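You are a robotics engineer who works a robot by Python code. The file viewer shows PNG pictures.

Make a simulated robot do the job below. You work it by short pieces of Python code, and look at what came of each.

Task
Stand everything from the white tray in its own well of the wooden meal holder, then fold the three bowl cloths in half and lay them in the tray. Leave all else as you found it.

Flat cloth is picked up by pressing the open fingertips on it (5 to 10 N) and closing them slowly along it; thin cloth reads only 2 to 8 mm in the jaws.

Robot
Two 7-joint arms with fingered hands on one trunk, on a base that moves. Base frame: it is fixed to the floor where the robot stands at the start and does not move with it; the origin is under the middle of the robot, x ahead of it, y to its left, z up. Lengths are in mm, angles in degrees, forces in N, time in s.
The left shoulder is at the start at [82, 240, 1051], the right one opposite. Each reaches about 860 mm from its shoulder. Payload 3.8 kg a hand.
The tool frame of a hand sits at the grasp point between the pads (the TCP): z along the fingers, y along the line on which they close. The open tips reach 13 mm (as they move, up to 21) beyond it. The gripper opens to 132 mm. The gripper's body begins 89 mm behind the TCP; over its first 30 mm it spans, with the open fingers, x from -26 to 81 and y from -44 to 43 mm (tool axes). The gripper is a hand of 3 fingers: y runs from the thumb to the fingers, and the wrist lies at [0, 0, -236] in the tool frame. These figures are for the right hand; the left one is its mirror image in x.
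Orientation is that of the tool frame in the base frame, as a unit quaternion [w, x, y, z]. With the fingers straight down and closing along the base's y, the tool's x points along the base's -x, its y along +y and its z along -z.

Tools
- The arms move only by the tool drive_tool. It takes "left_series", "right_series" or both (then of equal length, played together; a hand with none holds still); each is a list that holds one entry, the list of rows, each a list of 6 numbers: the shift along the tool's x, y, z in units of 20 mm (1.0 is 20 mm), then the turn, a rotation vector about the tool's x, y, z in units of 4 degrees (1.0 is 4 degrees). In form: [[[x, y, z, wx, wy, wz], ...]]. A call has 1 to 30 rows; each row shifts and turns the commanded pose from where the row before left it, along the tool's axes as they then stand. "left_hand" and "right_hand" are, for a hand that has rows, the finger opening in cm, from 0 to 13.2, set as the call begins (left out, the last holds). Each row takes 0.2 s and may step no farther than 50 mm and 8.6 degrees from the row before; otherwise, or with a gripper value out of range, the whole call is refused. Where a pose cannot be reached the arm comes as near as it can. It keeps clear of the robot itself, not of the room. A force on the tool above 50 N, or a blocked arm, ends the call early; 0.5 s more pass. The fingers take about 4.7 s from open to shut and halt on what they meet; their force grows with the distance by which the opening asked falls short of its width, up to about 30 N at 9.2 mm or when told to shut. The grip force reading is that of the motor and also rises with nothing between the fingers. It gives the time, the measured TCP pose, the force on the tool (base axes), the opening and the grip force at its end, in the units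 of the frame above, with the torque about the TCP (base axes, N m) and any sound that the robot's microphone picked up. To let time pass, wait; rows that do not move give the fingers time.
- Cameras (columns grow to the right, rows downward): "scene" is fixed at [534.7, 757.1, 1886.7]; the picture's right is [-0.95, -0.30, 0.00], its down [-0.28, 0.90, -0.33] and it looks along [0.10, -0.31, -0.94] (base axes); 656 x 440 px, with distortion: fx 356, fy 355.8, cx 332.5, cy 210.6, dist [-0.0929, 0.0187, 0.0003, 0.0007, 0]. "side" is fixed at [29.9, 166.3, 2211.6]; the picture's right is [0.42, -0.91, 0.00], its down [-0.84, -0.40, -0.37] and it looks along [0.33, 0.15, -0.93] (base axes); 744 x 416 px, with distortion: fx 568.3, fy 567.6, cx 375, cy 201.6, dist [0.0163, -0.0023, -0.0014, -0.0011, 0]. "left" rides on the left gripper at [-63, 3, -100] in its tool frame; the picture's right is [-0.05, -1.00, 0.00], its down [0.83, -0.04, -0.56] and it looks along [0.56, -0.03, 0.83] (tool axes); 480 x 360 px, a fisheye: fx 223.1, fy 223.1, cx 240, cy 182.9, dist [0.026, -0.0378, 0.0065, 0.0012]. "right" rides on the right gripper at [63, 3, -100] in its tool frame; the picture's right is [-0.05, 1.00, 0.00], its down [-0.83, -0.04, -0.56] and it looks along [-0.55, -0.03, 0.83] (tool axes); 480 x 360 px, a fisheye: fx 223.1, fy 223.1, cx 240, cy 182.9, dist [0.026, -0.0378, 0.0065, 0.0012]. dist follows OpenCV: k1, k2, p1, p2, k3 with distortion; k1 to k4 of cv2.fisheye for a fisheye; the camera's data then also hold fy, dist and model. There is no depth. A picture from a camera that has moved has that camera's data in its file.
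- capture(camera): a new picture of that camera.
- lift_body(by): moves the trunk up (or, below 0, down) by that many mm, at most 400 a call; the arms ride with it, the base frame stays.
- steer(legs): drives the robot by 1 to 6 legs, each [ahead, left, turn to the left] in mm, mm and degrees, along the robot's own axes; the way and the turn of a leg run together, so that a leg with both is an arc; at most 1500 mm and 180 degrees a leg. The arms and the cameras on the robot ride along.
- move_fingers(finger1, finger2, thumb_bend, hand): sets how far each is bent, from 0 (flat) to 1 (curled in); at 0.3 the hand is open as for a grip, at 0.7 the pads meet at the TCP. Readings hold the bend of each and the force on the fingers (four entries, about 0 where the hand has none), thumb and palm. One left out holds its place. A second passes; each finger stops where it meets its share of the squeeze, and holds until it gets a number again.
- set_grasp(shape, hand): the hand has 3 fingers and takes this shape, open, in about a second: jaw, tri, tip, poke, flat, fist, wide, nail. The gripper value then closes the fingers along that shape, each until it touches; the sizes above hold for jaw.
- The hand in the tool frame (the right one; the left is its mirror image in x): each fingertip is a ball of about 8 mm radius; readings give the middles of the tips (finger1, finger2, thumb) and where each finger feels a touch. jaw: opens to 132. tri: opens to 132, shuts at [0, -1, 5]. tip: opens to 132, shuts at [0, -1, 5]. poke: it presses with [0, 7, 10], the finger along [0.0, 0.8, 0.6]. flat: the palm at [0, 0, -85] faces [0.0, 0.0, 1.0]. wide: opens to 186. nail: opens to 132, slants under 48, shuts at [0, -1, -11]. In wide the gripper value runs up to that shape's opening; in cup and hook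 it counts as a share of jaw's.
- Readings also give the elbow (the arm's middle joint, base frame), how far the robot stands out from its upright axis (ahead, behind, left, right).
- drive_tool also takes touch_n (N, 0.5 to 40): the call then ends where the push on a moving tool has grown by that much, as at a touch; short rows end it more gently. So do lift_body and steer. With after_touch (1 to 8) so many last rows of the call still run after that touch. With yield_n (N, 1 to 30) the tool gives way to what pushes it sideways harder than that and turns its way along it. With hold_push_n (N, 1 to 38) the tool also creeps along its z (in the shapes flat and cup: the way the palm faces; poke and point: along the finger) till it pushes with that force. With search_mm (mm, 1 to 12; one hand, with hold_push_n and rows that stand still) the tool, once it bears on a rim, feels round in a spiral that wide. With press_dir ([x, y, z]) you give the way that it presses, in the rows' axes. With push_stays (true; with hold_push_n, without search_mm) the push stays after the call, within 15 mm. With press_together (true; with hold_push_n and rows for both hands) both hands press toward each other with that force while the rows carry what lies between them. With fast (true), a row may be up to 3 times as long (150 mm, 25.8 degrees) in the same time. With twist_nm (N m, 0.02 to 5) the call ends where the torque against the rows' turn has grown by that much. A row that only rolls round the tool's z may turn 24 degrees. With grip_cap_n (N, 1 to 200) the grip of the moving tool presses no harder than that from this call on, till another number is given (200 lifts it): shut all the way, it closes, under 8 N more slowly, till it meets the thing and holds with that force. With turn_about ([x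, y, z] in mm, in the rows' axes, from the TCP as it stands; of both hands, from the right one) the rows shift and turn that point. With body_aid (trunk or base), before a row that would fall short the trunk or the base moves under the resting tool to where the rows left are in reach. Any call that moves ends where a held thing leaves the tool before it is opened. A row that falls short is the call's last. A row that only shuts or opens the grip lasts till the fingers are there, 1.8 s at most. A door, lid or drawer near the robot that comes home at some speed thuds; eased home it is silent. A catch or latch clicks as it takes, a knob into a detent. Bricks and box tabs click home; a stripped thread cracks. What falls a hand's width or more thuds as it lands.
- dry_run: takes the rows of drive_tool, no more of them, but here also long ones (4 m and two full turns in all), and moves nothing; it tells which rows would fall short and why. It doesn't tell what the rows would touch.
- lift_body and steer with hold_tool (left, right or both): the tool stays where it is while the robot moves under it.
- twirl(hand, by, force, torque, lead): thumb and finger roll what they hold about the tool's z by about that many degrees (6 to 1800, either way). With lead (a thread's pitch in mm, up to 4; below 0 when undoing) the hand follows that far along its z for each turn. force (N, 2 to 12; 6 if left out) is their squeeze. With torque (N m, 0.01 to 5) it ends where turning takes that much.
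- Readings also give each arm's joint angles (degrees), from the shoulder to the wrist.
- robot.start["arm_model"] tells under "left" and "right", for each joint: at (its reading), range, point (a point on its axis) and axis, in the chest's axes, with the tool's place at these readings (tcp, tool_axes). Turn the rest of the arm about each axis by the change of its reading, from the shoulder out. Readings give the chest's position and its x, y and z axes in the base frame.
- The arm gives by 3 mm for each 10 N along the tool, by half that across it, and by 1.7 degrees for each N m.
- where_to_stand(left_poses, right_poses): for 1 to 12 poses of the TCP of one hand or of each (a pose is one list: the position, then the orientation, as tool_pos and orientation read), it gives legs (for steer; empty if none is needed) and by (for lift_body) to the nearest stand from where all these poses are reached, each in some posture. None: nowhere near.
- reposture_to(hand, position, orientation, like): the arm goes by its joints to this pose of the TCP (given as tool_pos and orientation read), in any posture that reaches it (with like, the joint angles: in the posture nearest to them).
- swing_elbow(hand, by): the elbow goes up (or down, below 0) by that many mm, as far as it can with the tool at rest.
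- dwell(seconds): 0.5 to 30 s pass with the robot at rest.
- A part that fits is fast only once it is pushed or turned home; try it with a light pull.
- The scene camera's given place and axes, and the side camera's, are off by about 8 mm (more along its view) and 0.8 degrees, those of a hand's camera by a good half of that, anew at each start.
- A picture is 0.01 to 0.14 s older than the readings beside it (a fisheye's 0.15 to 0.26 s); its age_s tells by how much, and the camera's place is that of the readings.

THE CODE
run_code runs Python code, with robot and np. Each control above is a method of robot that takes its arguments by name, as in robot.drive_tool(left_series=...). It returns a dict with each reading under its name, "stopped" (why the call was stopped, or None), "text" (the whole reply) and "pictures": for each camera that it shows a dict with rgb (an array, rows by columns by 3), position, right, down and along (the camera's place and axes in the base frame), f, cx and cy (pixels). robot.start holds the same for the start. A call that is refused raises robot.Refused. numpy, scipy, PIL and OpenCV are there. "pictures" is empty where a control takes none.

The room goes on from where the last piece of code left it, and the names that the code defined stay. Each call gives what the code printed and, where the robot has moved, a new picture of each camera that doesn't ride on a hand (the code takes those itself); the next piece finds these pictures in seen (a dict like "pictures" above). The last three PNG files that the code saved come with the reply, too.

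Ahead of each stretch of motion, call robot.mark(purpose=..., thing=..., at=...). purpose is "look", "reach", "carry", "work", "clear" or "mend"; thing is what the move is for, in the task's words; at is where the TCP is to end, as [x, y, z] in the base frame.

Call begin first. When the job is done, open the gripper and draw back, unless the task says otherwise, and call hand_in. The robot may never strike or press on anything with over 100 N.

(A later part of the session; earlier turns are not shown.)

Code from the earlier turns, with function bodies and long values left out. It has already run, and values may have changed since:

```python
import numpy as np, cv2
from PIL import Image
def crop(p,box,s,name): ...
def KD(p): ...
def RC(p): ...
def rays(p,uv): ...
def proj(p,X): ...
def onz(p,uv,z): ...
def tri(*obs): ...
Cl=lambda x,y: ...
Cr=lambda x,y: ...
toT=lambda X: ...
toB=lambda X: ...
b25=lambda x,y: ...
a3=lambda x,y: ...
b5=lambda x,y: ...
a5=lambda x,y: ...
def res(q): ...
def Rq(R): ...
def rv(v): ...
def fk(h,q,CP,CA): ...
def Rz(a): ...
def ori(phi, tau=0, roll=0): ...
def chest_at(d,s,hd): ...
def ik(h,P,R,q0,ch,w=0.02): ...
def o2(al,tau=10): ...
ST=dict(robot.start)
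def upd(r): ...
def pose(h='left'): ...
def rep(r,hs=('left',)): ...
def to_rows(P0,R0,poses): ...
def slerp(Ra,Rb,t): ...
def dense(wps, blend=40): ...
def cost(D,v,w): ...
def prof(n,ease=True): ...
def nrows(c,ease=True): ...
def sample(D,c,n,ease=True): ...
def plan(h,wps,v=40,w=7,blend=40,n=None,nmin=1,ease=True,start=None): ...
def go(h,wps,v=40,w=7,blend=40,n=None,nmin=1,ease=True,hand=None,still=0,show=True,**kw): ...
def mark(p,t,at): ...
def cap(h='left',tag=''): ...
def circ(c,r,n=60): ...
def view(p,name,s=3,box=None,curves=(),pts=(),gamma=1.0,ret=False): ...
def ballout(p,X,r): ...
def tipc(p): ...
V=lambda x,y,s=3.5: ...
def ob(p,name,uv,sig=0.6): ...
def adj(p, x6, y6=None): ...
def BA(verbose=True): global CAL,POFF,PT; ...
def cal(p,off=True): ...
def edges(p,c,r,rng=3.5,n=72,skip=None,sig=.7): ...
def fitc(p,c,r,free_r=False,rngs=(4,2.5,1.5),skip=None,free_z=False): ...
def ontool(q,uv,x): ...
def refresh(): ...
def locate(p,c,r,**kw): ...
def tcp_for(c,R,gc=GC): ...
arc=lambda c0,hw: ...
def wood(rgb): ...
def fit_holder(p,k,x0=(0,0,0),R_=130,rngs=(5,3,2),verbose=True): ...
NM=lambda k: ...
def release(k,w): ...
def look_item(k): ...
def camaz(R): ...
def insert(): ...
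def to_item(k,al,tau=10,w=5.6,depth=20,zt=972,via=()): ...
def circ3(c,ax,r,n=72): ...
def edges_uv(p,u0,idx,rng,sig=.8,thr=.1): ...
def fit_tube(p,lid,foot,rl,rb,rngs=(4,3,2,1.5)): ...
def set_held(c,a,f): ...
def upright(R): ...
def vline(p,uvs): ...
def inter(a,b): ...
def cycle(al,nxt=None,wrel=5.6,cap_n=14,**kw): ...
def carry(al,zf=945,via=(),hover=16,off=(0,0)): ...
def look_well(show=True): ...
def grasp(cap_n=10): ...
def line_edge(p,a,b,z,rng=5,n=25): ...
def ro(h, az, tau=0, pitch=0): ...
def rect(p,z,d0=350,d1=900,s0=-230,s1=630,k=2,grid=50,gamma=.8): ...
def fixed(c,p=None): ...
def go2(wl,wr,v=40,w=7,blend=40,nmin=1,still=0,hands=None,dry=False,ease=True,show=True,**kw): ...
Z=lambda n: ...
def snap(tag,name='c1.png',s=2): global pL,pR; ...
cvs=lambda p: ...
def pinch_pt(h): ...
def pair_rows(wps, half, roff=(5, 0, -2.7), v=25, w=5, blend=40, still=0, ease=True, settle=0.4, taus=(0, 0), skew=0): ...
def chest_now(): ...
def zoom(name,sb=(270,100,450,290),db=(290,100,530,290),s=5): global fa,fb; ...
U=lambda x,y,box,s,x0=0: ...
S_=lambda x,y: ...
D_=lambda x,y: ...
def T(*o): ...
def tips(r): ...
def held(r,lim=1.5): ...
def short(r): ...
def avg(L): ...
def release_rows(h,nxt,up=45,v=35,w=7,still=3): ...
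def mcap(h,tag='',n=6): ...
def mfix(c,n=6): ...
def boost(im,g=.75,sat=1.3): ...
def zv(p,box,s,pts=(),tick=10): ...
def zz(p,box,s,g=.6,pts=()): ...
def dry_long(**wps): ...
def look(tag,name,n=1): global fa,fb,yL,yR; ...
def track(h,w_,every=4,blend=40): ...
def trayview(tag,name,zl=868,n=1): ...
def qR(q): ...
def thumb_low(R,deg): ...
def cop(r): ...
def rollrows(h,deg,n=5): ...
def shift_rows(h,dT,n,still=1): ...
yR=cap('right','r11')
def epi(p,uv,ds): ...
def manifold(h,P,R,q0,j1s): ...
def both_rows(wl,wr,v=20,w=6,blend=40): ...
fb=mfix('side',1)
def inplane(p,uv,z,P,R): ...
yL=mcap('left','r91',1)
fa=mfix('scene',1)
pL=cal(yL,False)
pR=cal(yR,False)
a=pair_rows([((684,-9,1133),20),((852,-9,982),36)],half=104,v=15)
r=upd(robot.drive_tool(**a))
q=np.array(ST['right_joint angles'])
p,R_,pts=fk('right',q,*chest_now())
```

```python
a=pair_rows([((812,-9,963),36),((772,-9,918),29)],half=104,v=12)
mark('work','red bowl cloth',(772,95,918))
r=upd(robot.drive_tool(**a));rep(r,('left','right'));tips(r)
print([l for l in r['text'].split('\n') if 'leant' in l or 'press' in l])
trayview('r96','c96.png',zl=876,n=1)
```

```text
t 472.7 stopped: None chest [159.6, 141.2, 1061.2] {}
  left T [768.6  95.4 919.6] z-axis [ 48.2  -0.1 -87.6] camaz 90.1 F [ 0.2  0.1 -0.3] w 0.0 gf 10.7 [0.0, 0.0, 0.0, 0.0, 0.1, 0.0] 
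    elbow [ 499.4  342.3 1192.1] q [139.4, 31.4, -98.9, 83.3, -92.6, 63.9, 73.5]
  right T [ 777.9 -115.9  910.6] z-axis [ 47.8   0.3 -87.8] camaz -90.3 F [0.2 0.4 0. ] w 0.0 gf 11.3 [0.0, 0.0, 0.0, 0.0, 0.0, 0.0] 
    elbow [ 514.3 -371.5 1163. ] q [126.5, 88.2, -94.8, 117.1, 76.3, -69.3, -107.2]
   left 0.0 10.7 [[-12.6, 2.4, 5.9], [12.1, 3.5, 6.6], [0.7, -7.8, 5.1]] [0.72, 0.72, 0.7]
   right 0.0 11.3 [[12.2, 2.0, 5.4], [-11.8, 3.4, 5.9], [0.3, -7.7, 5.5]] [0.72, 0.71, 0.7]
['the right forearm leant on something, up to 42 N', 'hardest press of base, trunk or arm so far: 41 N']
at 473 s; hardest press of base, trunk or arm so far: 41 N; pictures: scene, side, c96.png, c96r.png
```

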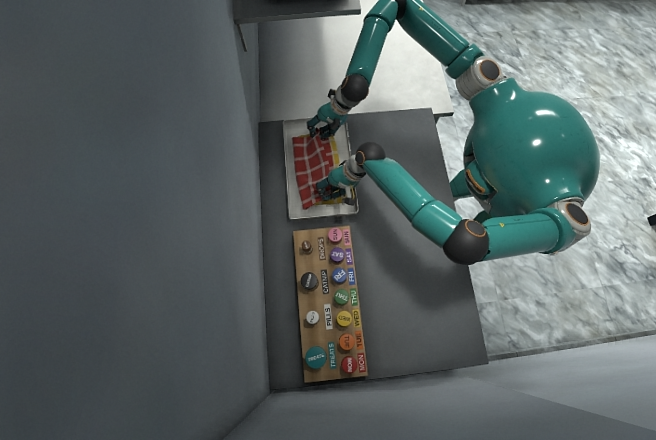

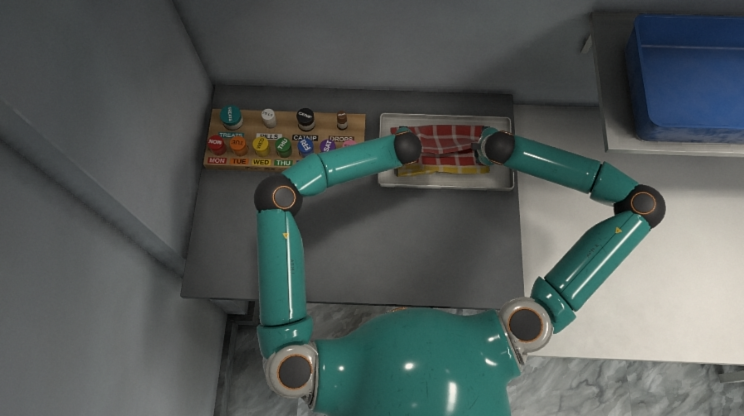

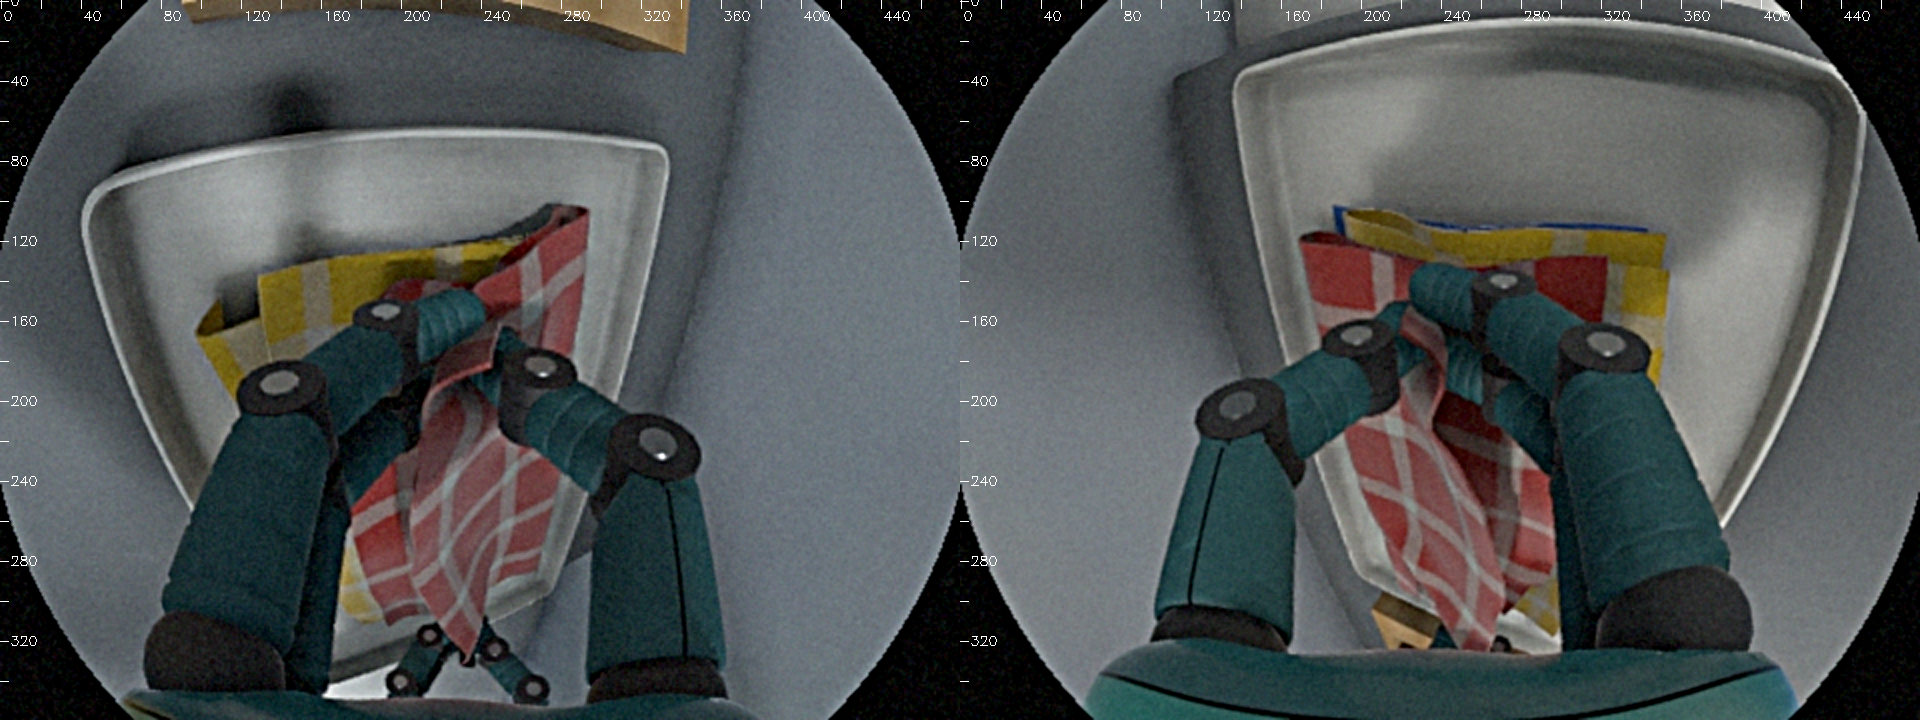

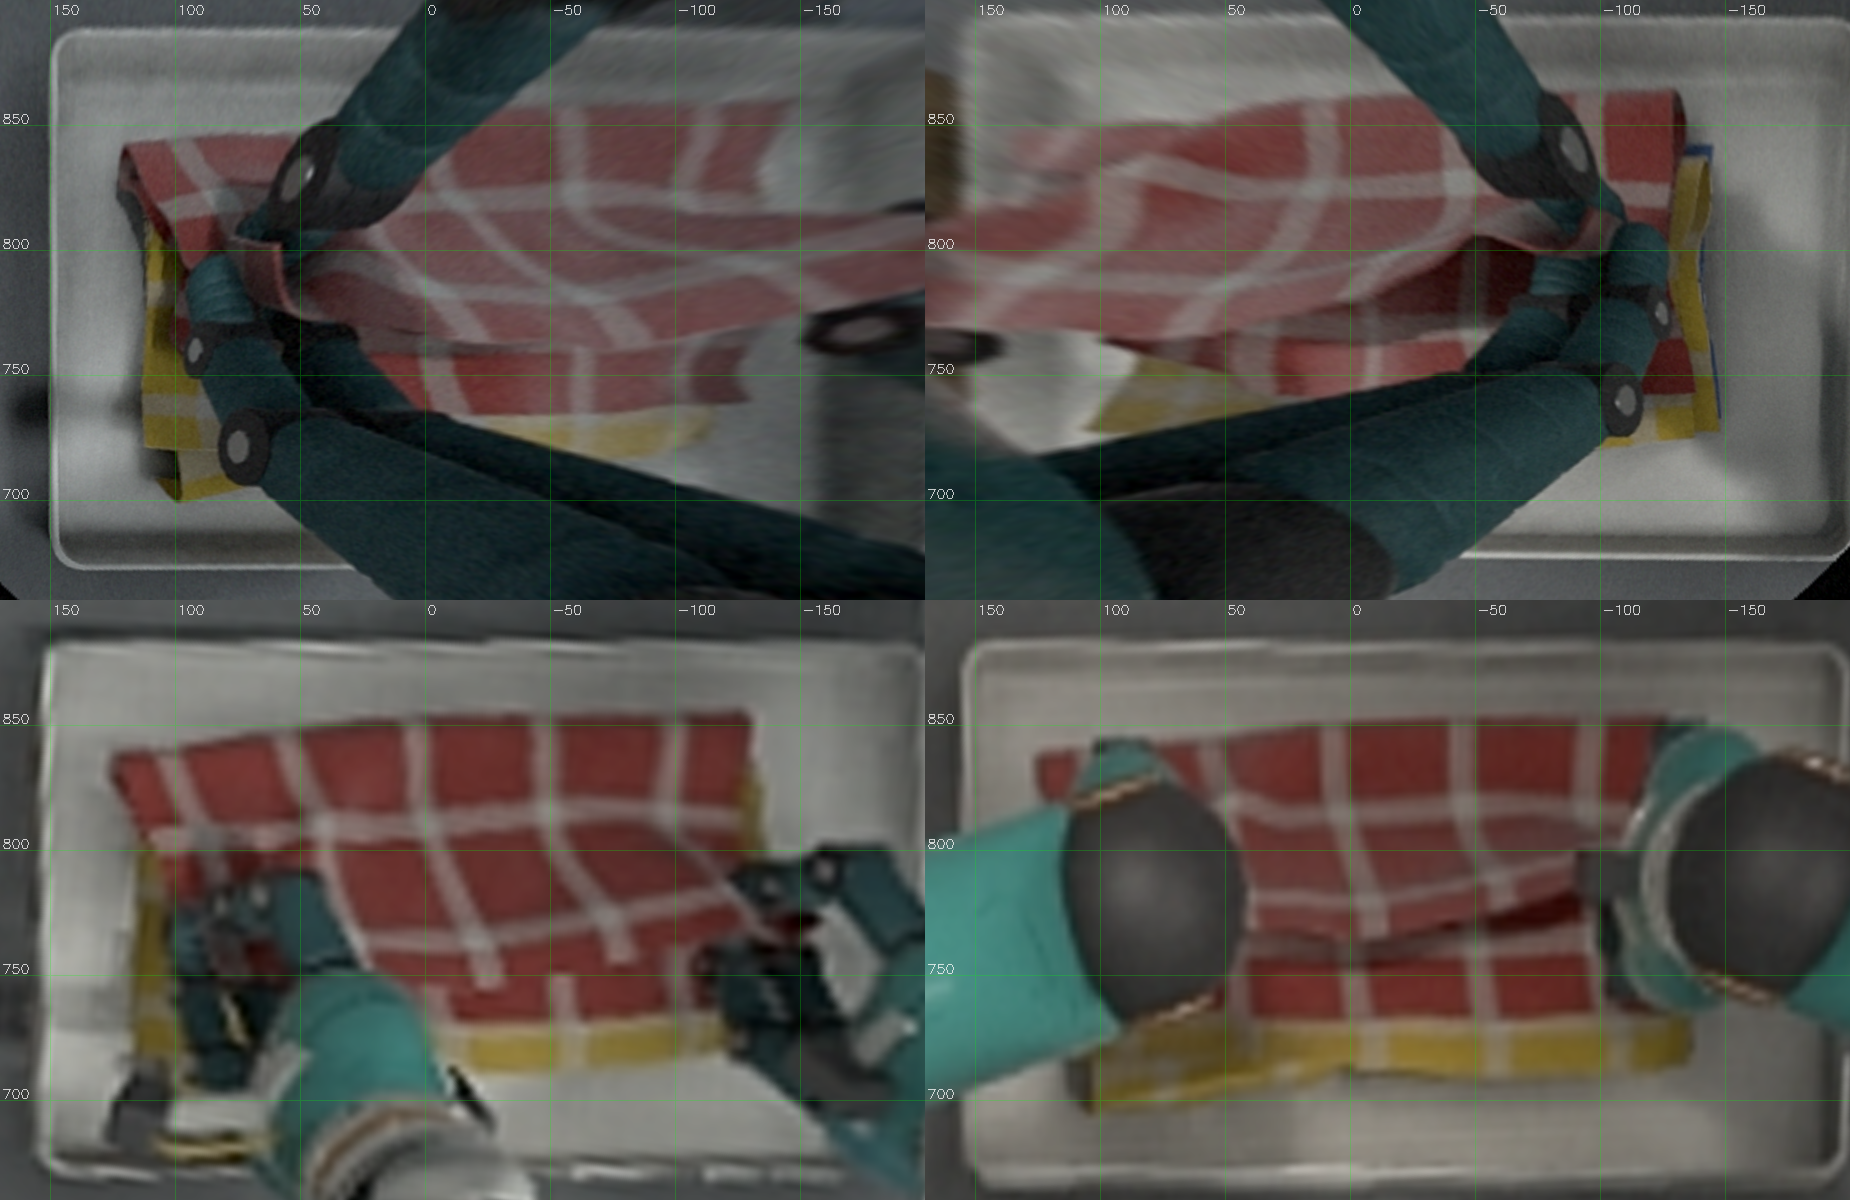

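```python
wl=[((764,92,907),ro('left',90,0,27))];wr=[((763,-117,904),ro('right',-90,0,27))]
mark('work','red bowl cloth',(764,92,907))
r=go2(wl,wr,v=6,w=2,nmin=4,still=1)
print([l for l in r['text'].split('\n') if 'leant' in l or 'press' in l])
trayview('r97','c97.png',zl=878,n=1)
```

```text
t 474.0 stopped: None chest [159.6, 141.2, 1061.2] {}
  left T [763.8  91.9 906.6] z-axis [ 45.1   0.2 -89.3] camaz 90.1 F [ 0.2  0.3 -0.3] w 0.0 gf 10.4 [0.1, 0.0, 0.0, 0.1, 0.1, 0.0] 
    elbow [ 502.8  337.8 1184.9] q [138.4, 30.3, -98.8, 82.3, -91.5, 64.4, 72.8]
  right T [ 763.1 -117.3  903.6] z-axis [ 45.4  -1.1 -89.1] camaz -90.3 F [0.  0.3 0. ] w 0.0 gf 11.7 [0.0, 0.0, 0.1, 0.0, 0.0, 0.0] 
    elbow [ 512.5 -373.9 1161.8] q [126.2, 88.7, -94.8, 119.3, 76.7, -70.7, -106.2]
['hardest press of base, trunk or arm so far: 41 N']
at 474 s; hardest press of base, trunk or arm so far: 41 N; pictures: scene, side, c97.png, c97r.png
```

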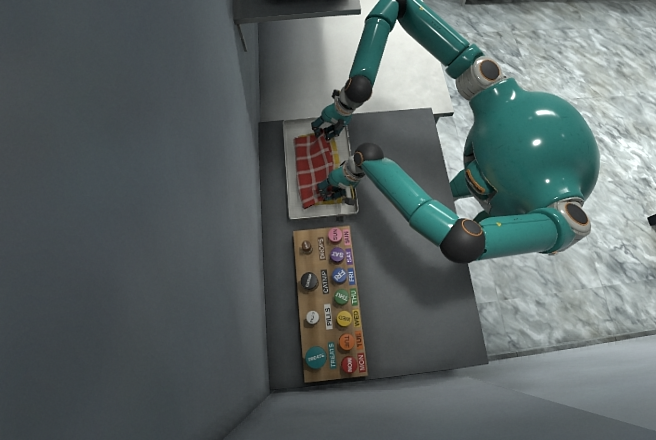

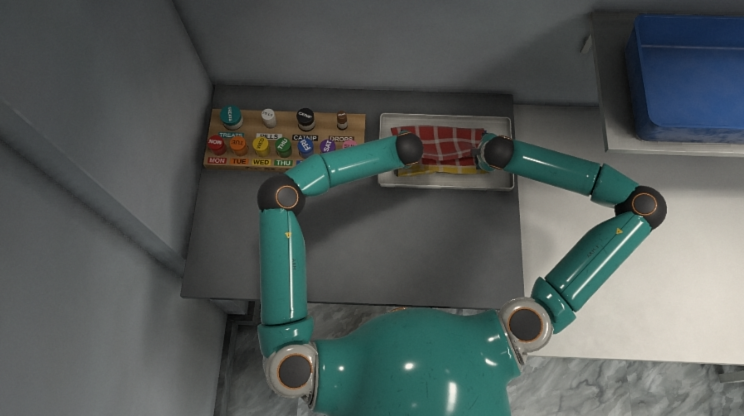

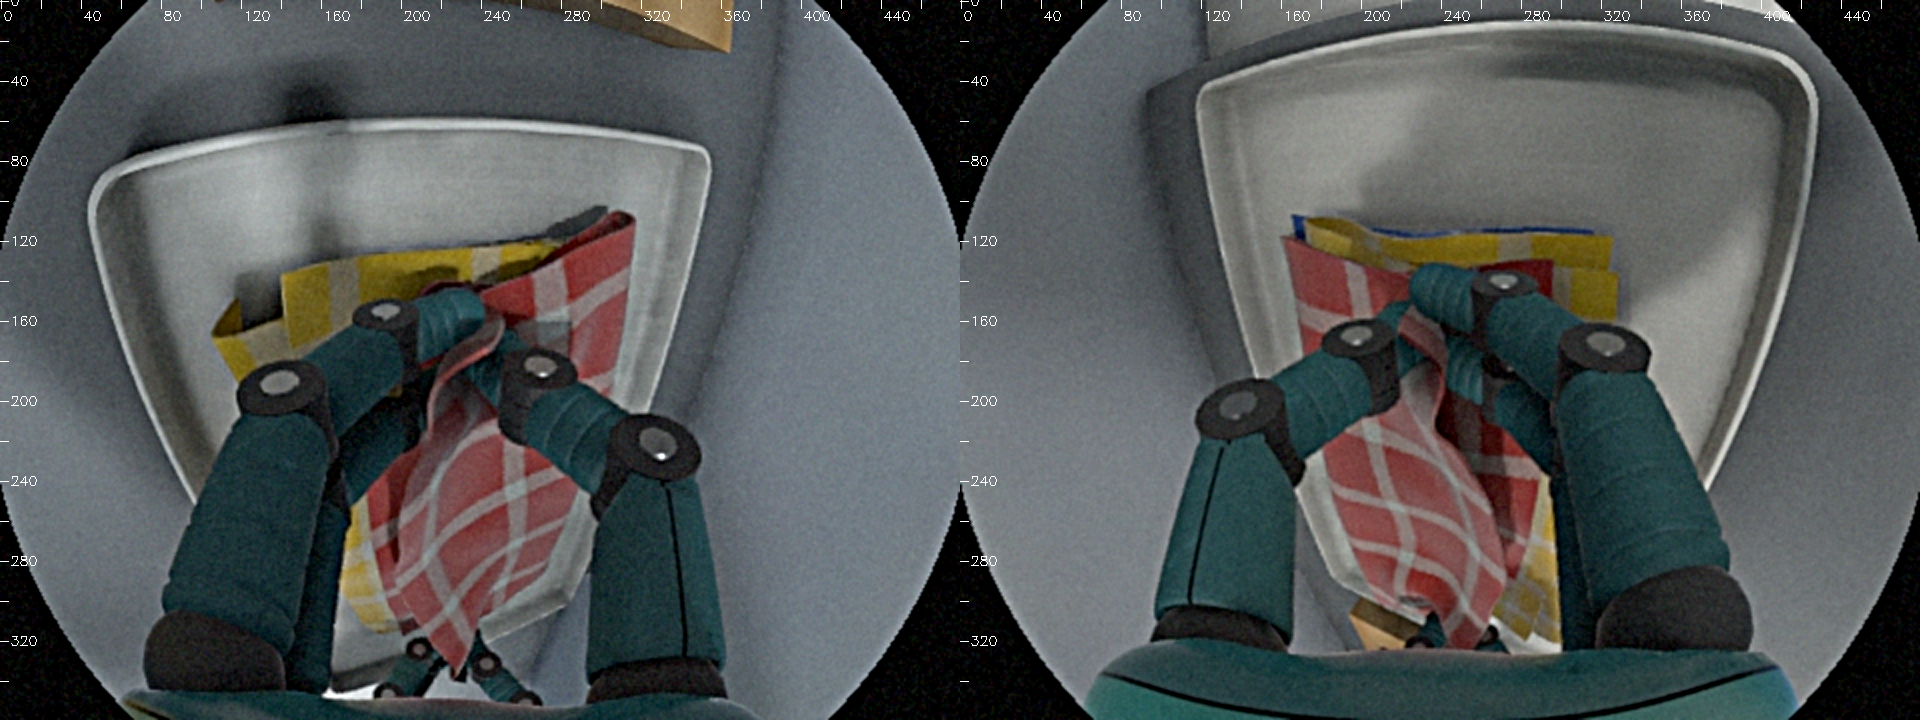

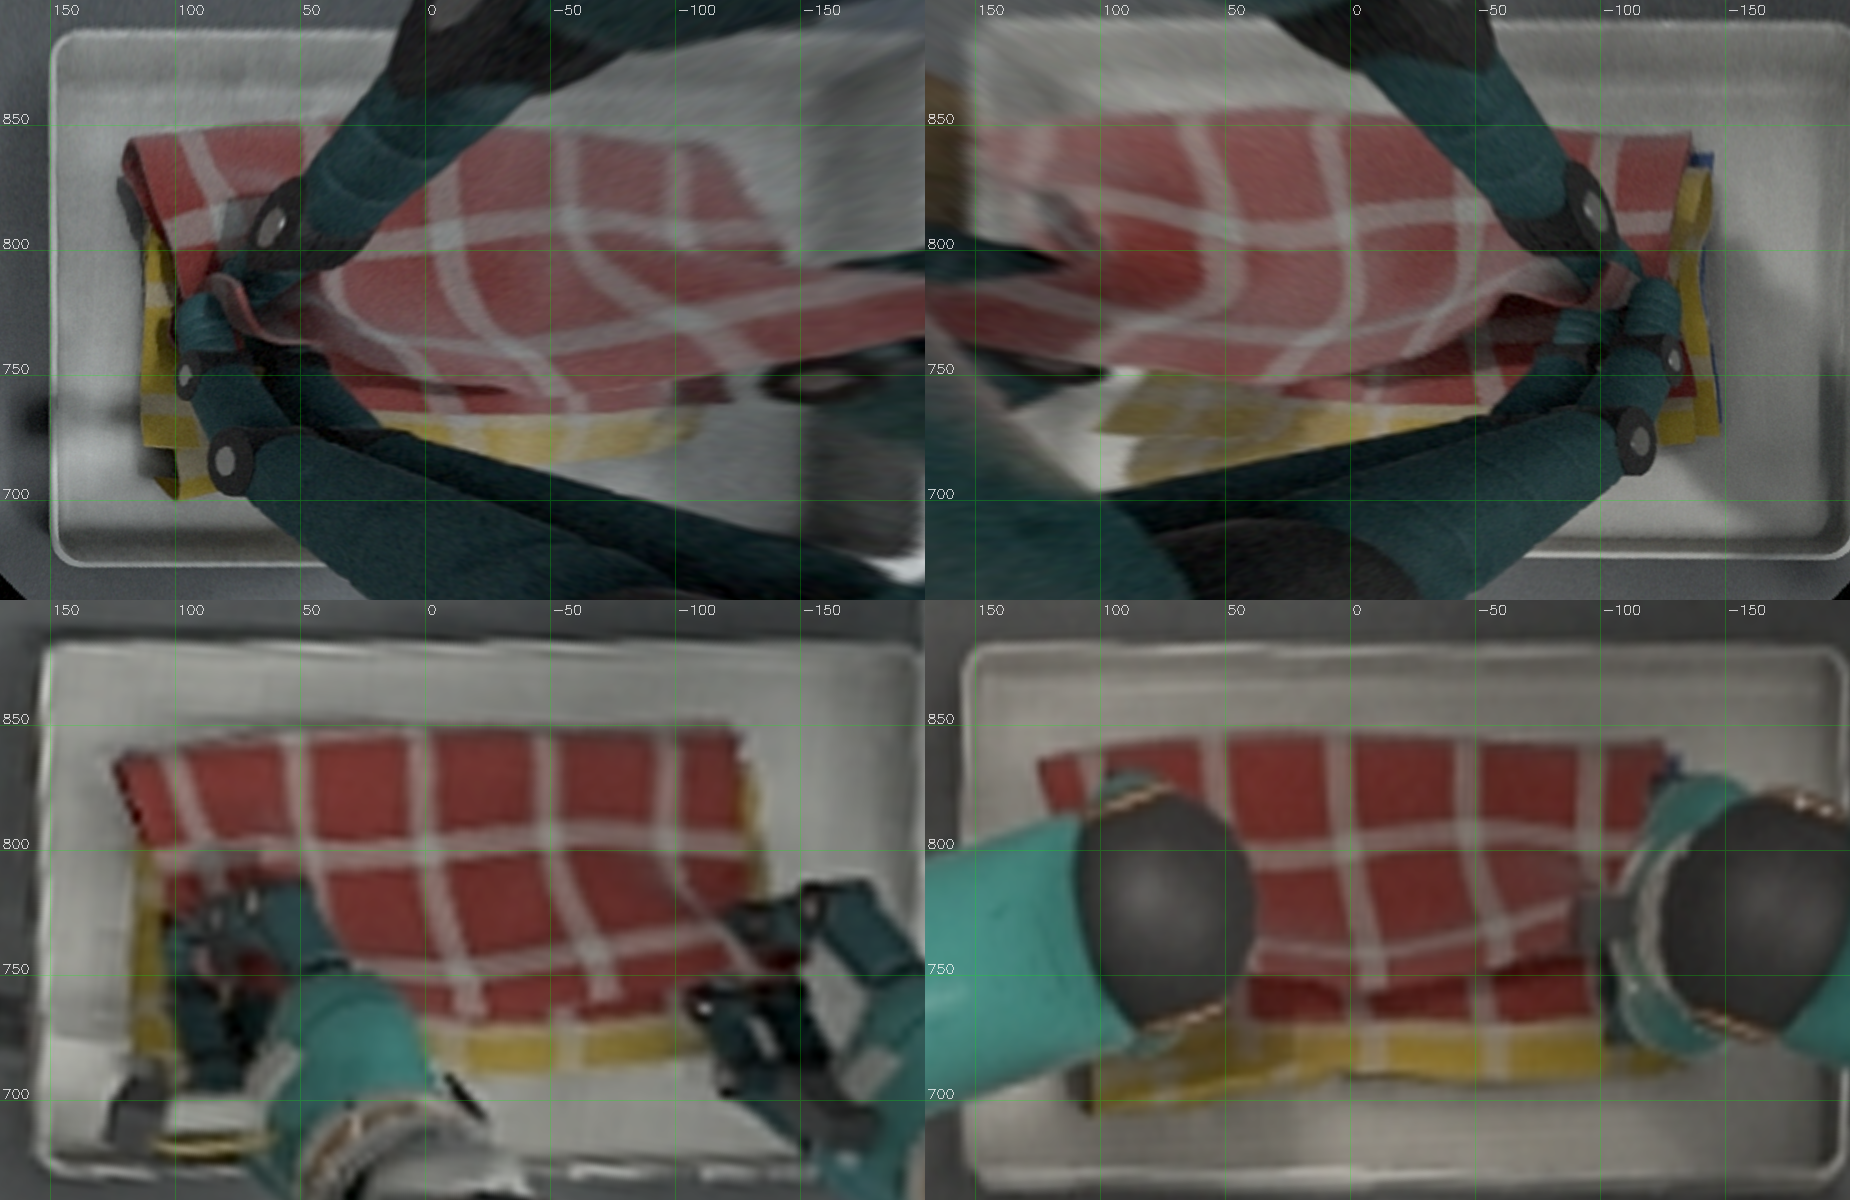

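```python
mark('work','red bowl cloth',(776,89,906))
r=go('left',[((776,89,906),ro('left',90,0,27))],v=5,w=2,nmin=3,still=1)
trayview('r98','c98.png',zl=878,n=1)
```

```text
t 475.5 stopped: None chest [159.6, 141.2, 1061.2] {}
  left T [776.4  89.3 906.7] z-axis [ 45.9  -0.1 -88.9] camaz 89.7 F [ 0.4  0.1 -0.2] w 0.0 gf 11.0 [0.0, 0.0, 0.0, 0.1, 0.0, 0.0] 
    elbow [ 505.   332.5 1180. ] q [137.7, 29.0, -98.6, 78.9, -91.4, 64.0, 70.4]
at 476 s; hardest press of base, trunk or arm so far: 41 N; pictures: scene, side, c98.png, c98r.png
```

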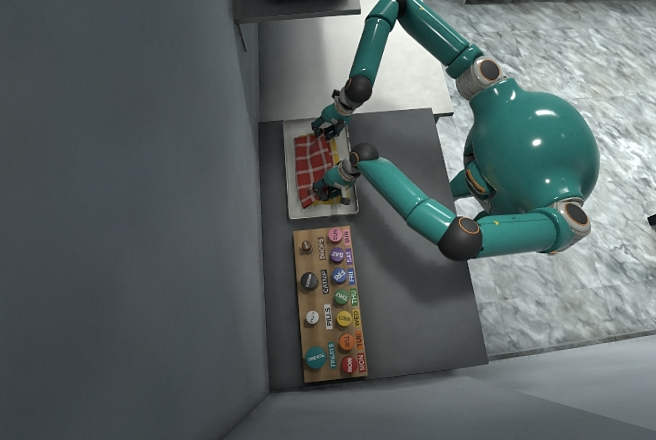

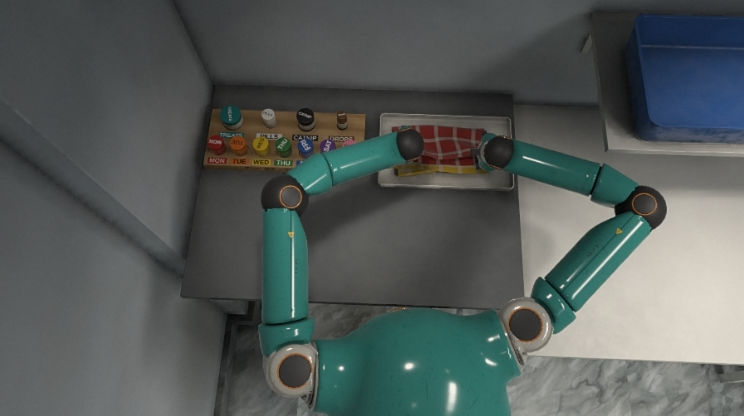

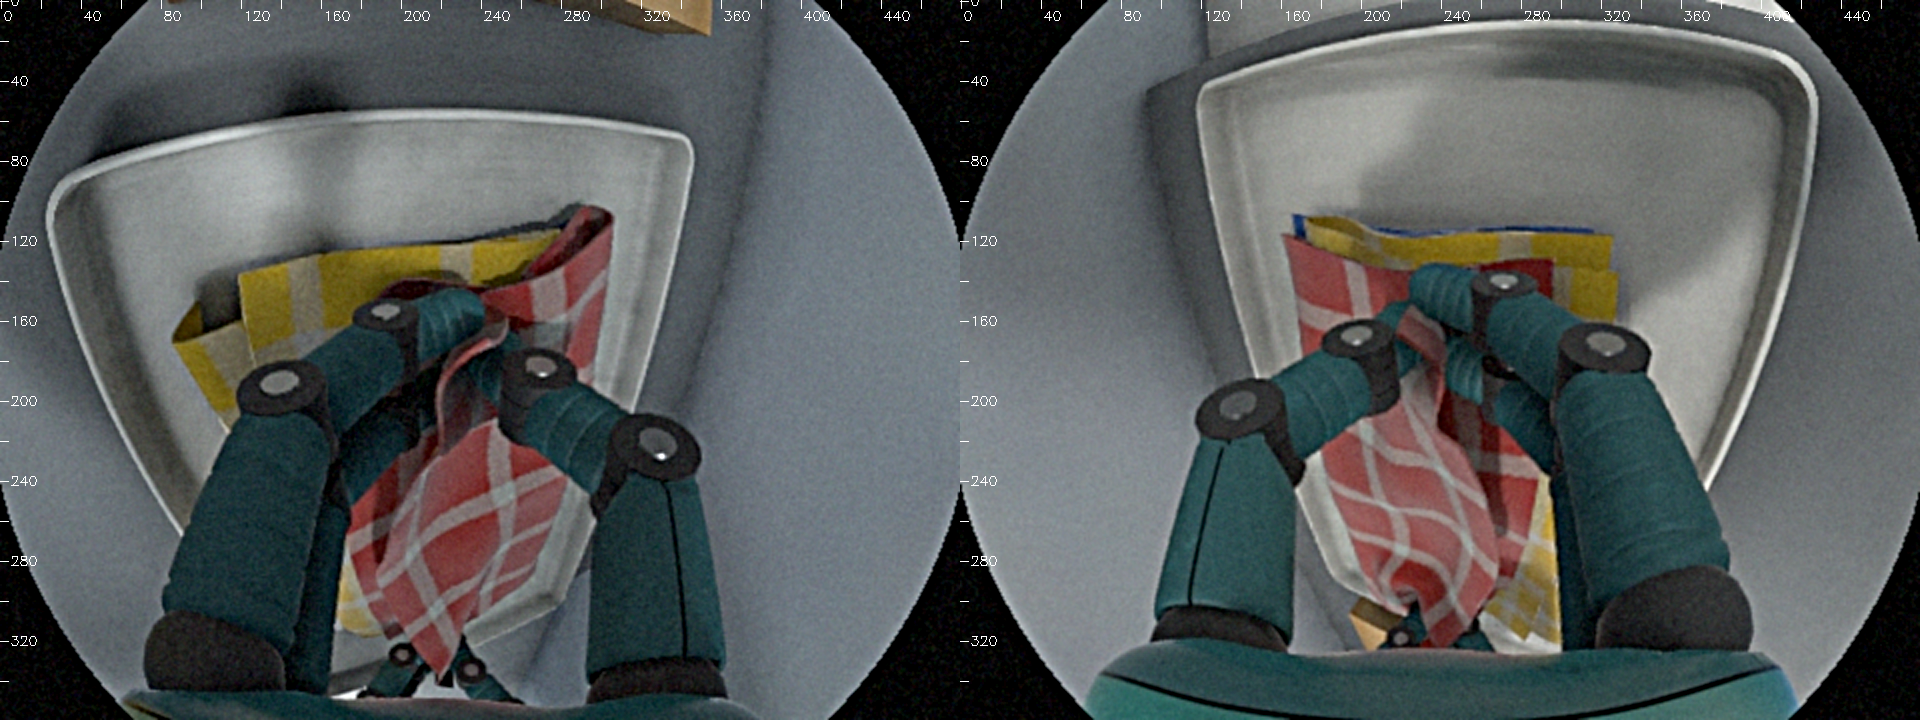

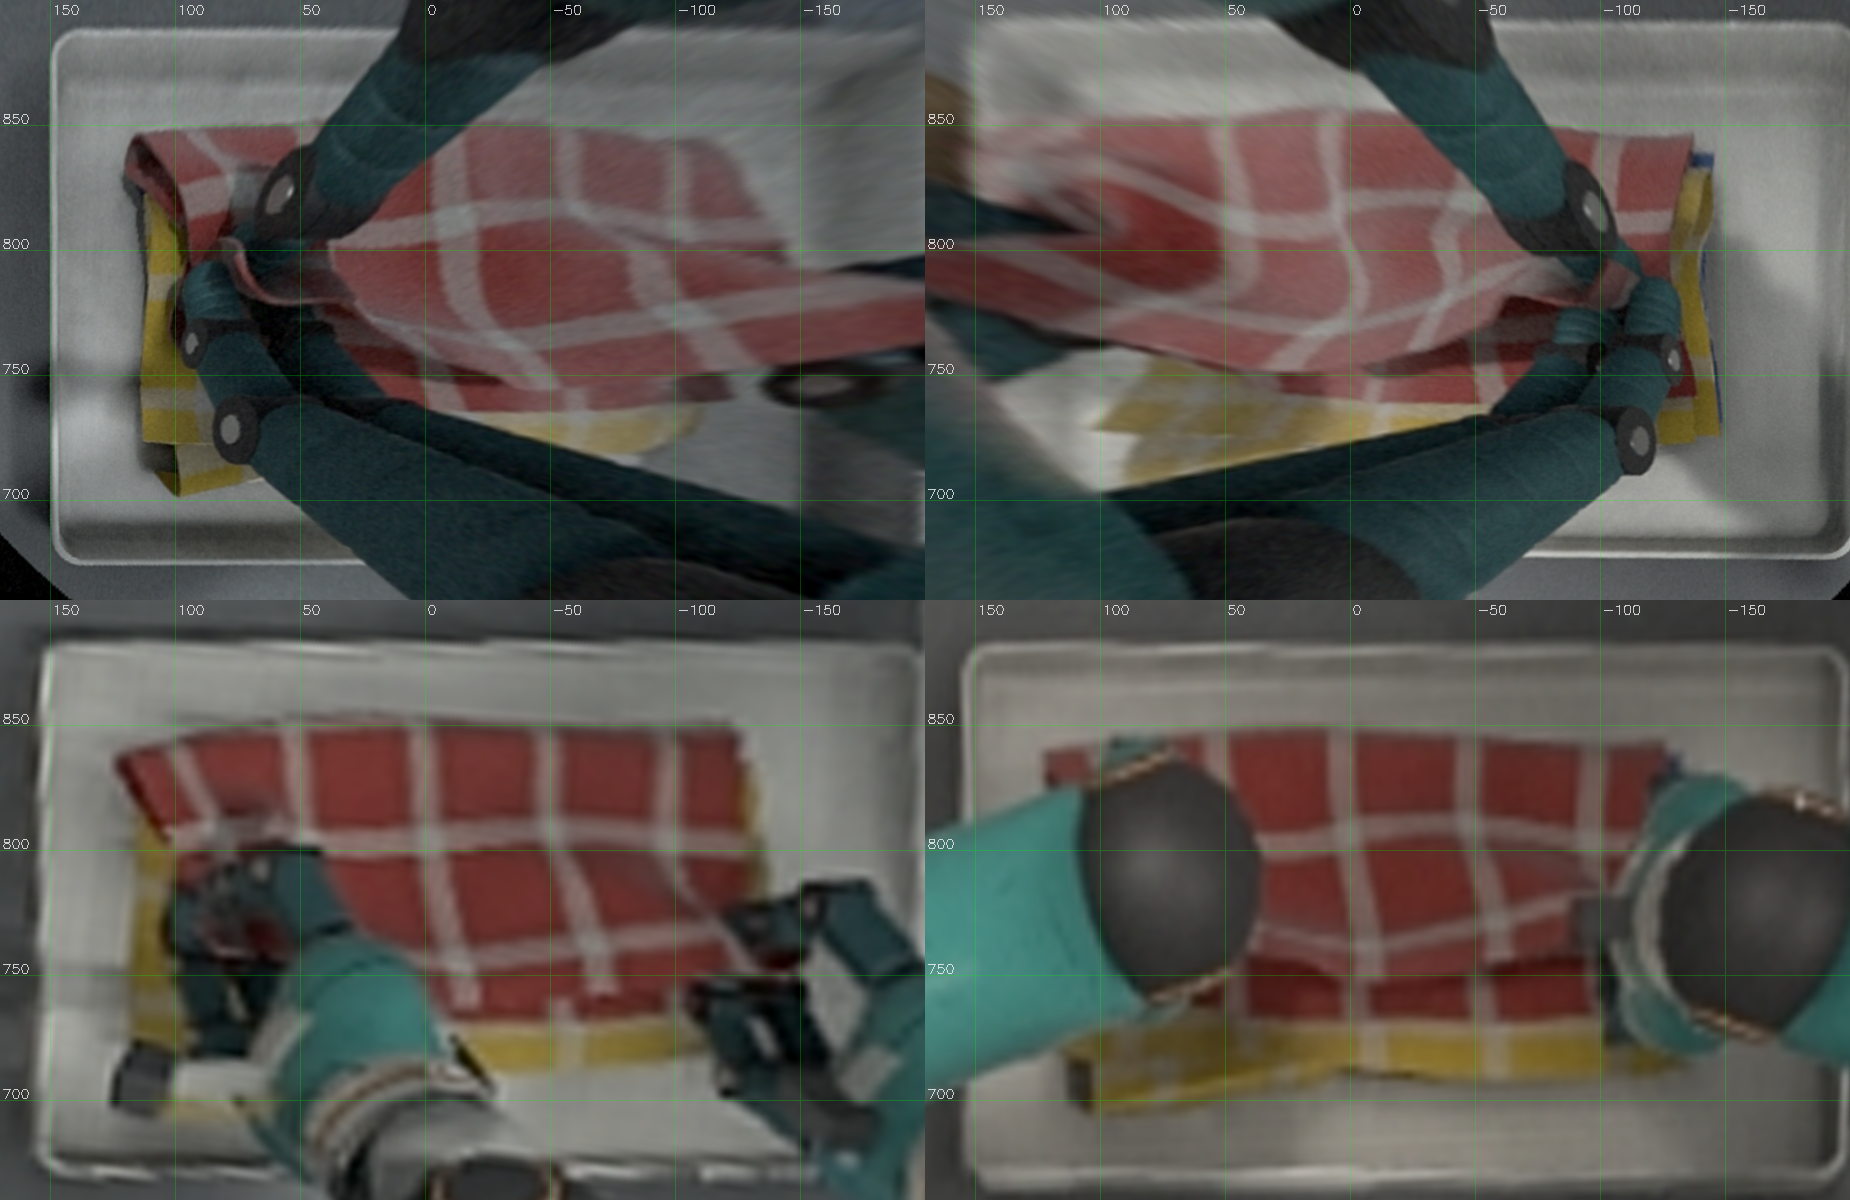

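```python
Pl,Rl=pose('left');Pr,Rr=pose('right');Tl,Tr=toT(Pl),toT(Pr)
mark('clear','red bowl cloth',Tl+np.array([-70,8,85]))
r=upd(robot.drive_tool(left_series=Z(1),right_series=Z(1),left_hand=3,right_hand=3,grip_cap_n=200));short(r)
wl=[(Tl+np.array([-28,0,22]),Rl),(Tl+np.array([-70,8,85]),Rl)];wr=[(Tr+np.array([-28,0,22]),Rr),(Tr+np.array([-70,-2,85]),Rr)]
r=go2(wl,wr,v=14,w=3,blend=15,still=1)
print([l for l in r['text'].split('\n') if 'leant' in l or 'press' in l])
trayview('r99','c99.png',zl=880,n=3)
```

```text
t 476.5 None [('left', array([776.2,  89.2, 906.6]), 31.0, 0.0, array([ 0.4, -0.1, -0.2])), ('right', array([ 763.1, -117.2,  903.8]), 31.0, 0.1, array([ 0.2,  0.4, -0.3]))]
t 479.0 stopped: None chest [159.4, 140.9, 1062.3] {}
  left T [707.   97.  992.1] z-axis [ 45.9   0.6 -88.9] camaz 89.8 F [ 0.5  0.1 -0.2] w 31.4 gf 0.0 [0.0, 0.1, 0.1, 0.0, 0.0, 0.0] 
    elbow [ 471.3  363.1 1244.2] q [147.6, 37.7, -95.0, 93.9, -85.7, 71.1, 76.1]
  right T [ 693.3 -120.3  988.6] z-axis [ 45.4  -0.7 -89.1] camaz -90.3 F [ 0.2  0.4 -0.2] w 31.0 gf 0.0 [0.1, 0.0, 0.0, 0.1, 0.1, 0.0] 
    elbow [ 474.6 -395.9 1187. ] q [138.1, 95.9, -89.7, 129.5, 88.3, -83.0, -104.9]
['hardest press of base, trunk or arm so far: 41 N']
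at 479 s; hardest press of base, trunk or arm so far: 41 N; pictures: scene, side, c99.png, c99r.png
```

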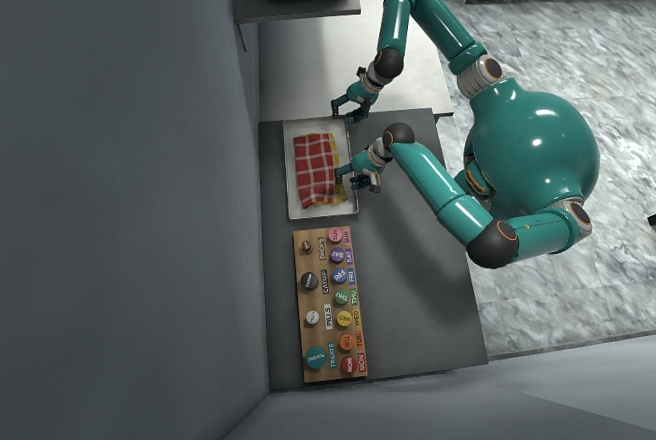

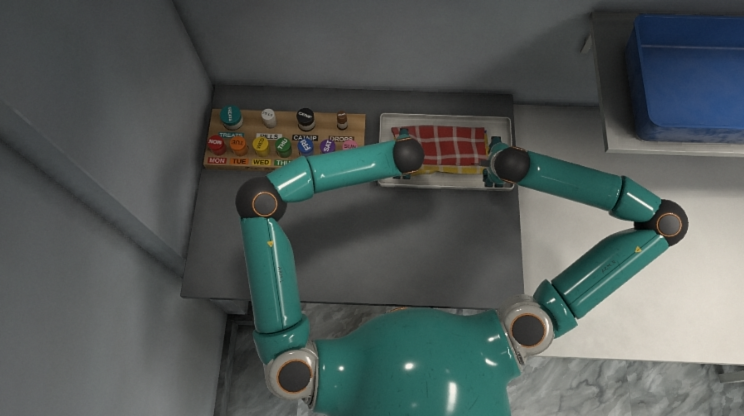

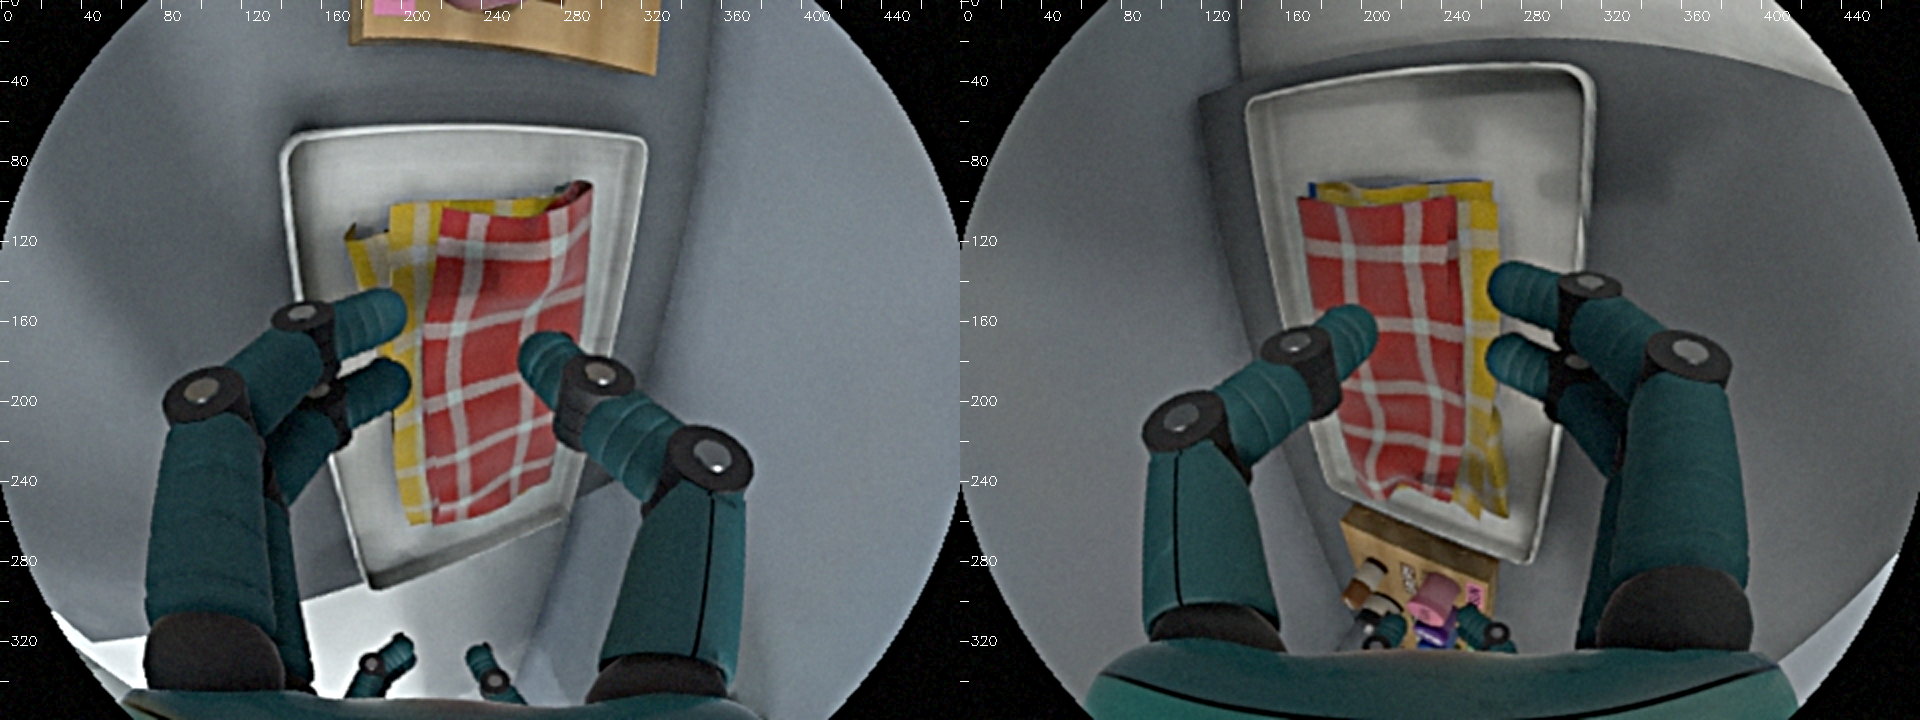

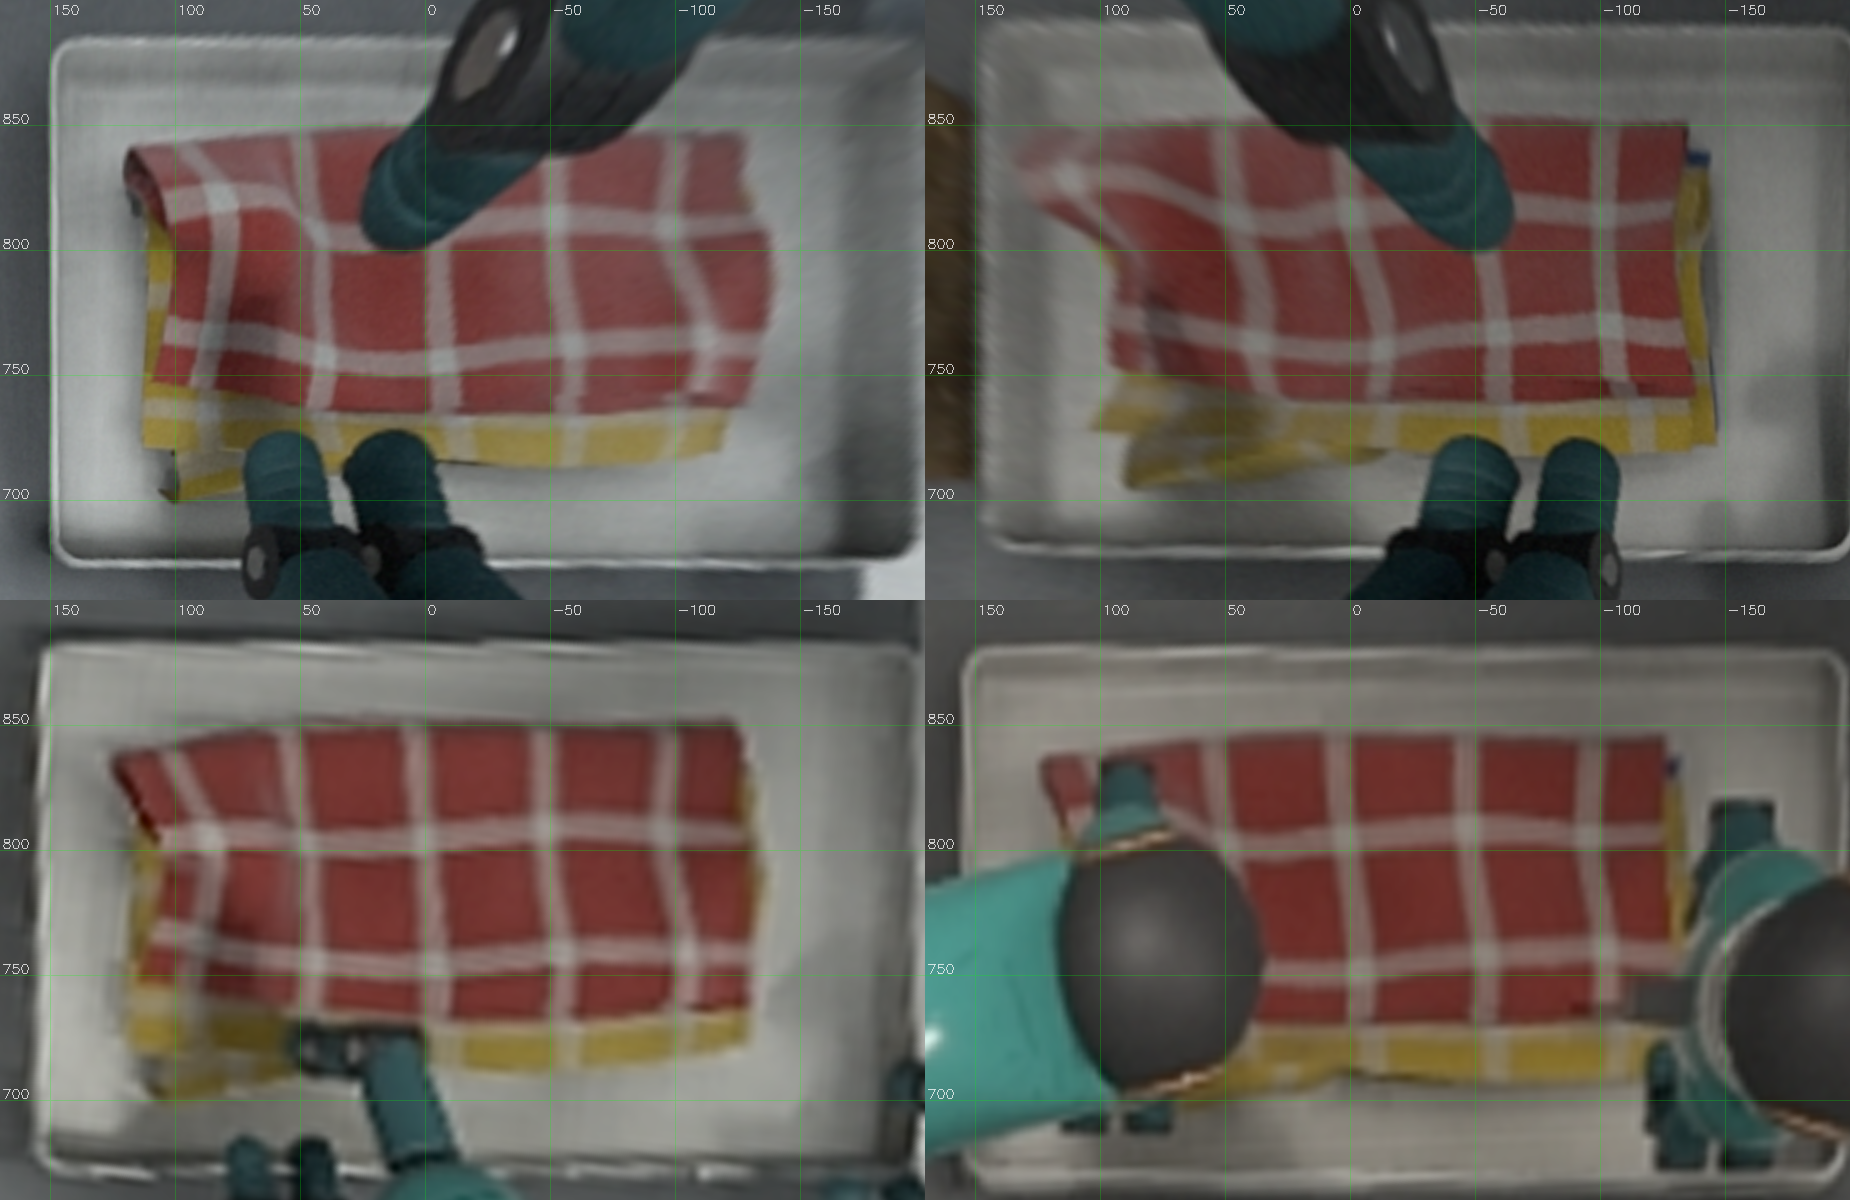

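```python
pL=cal(yL,False);pR=cal(yR,False)
Image.fromarray(np.hstack([zz(yL,(160,75,310,175),6),zz(yR,(160,190,290,290),6)])).save('c100.png')
Image.fromarray(np.hstack([zz(fa,(285,125,355,220),8)])).save('c100b.png')
```

```text
at 479 s; hardest press of base, trunk or arm so far: 41 N; pictures: c100.png, c100b.png
```

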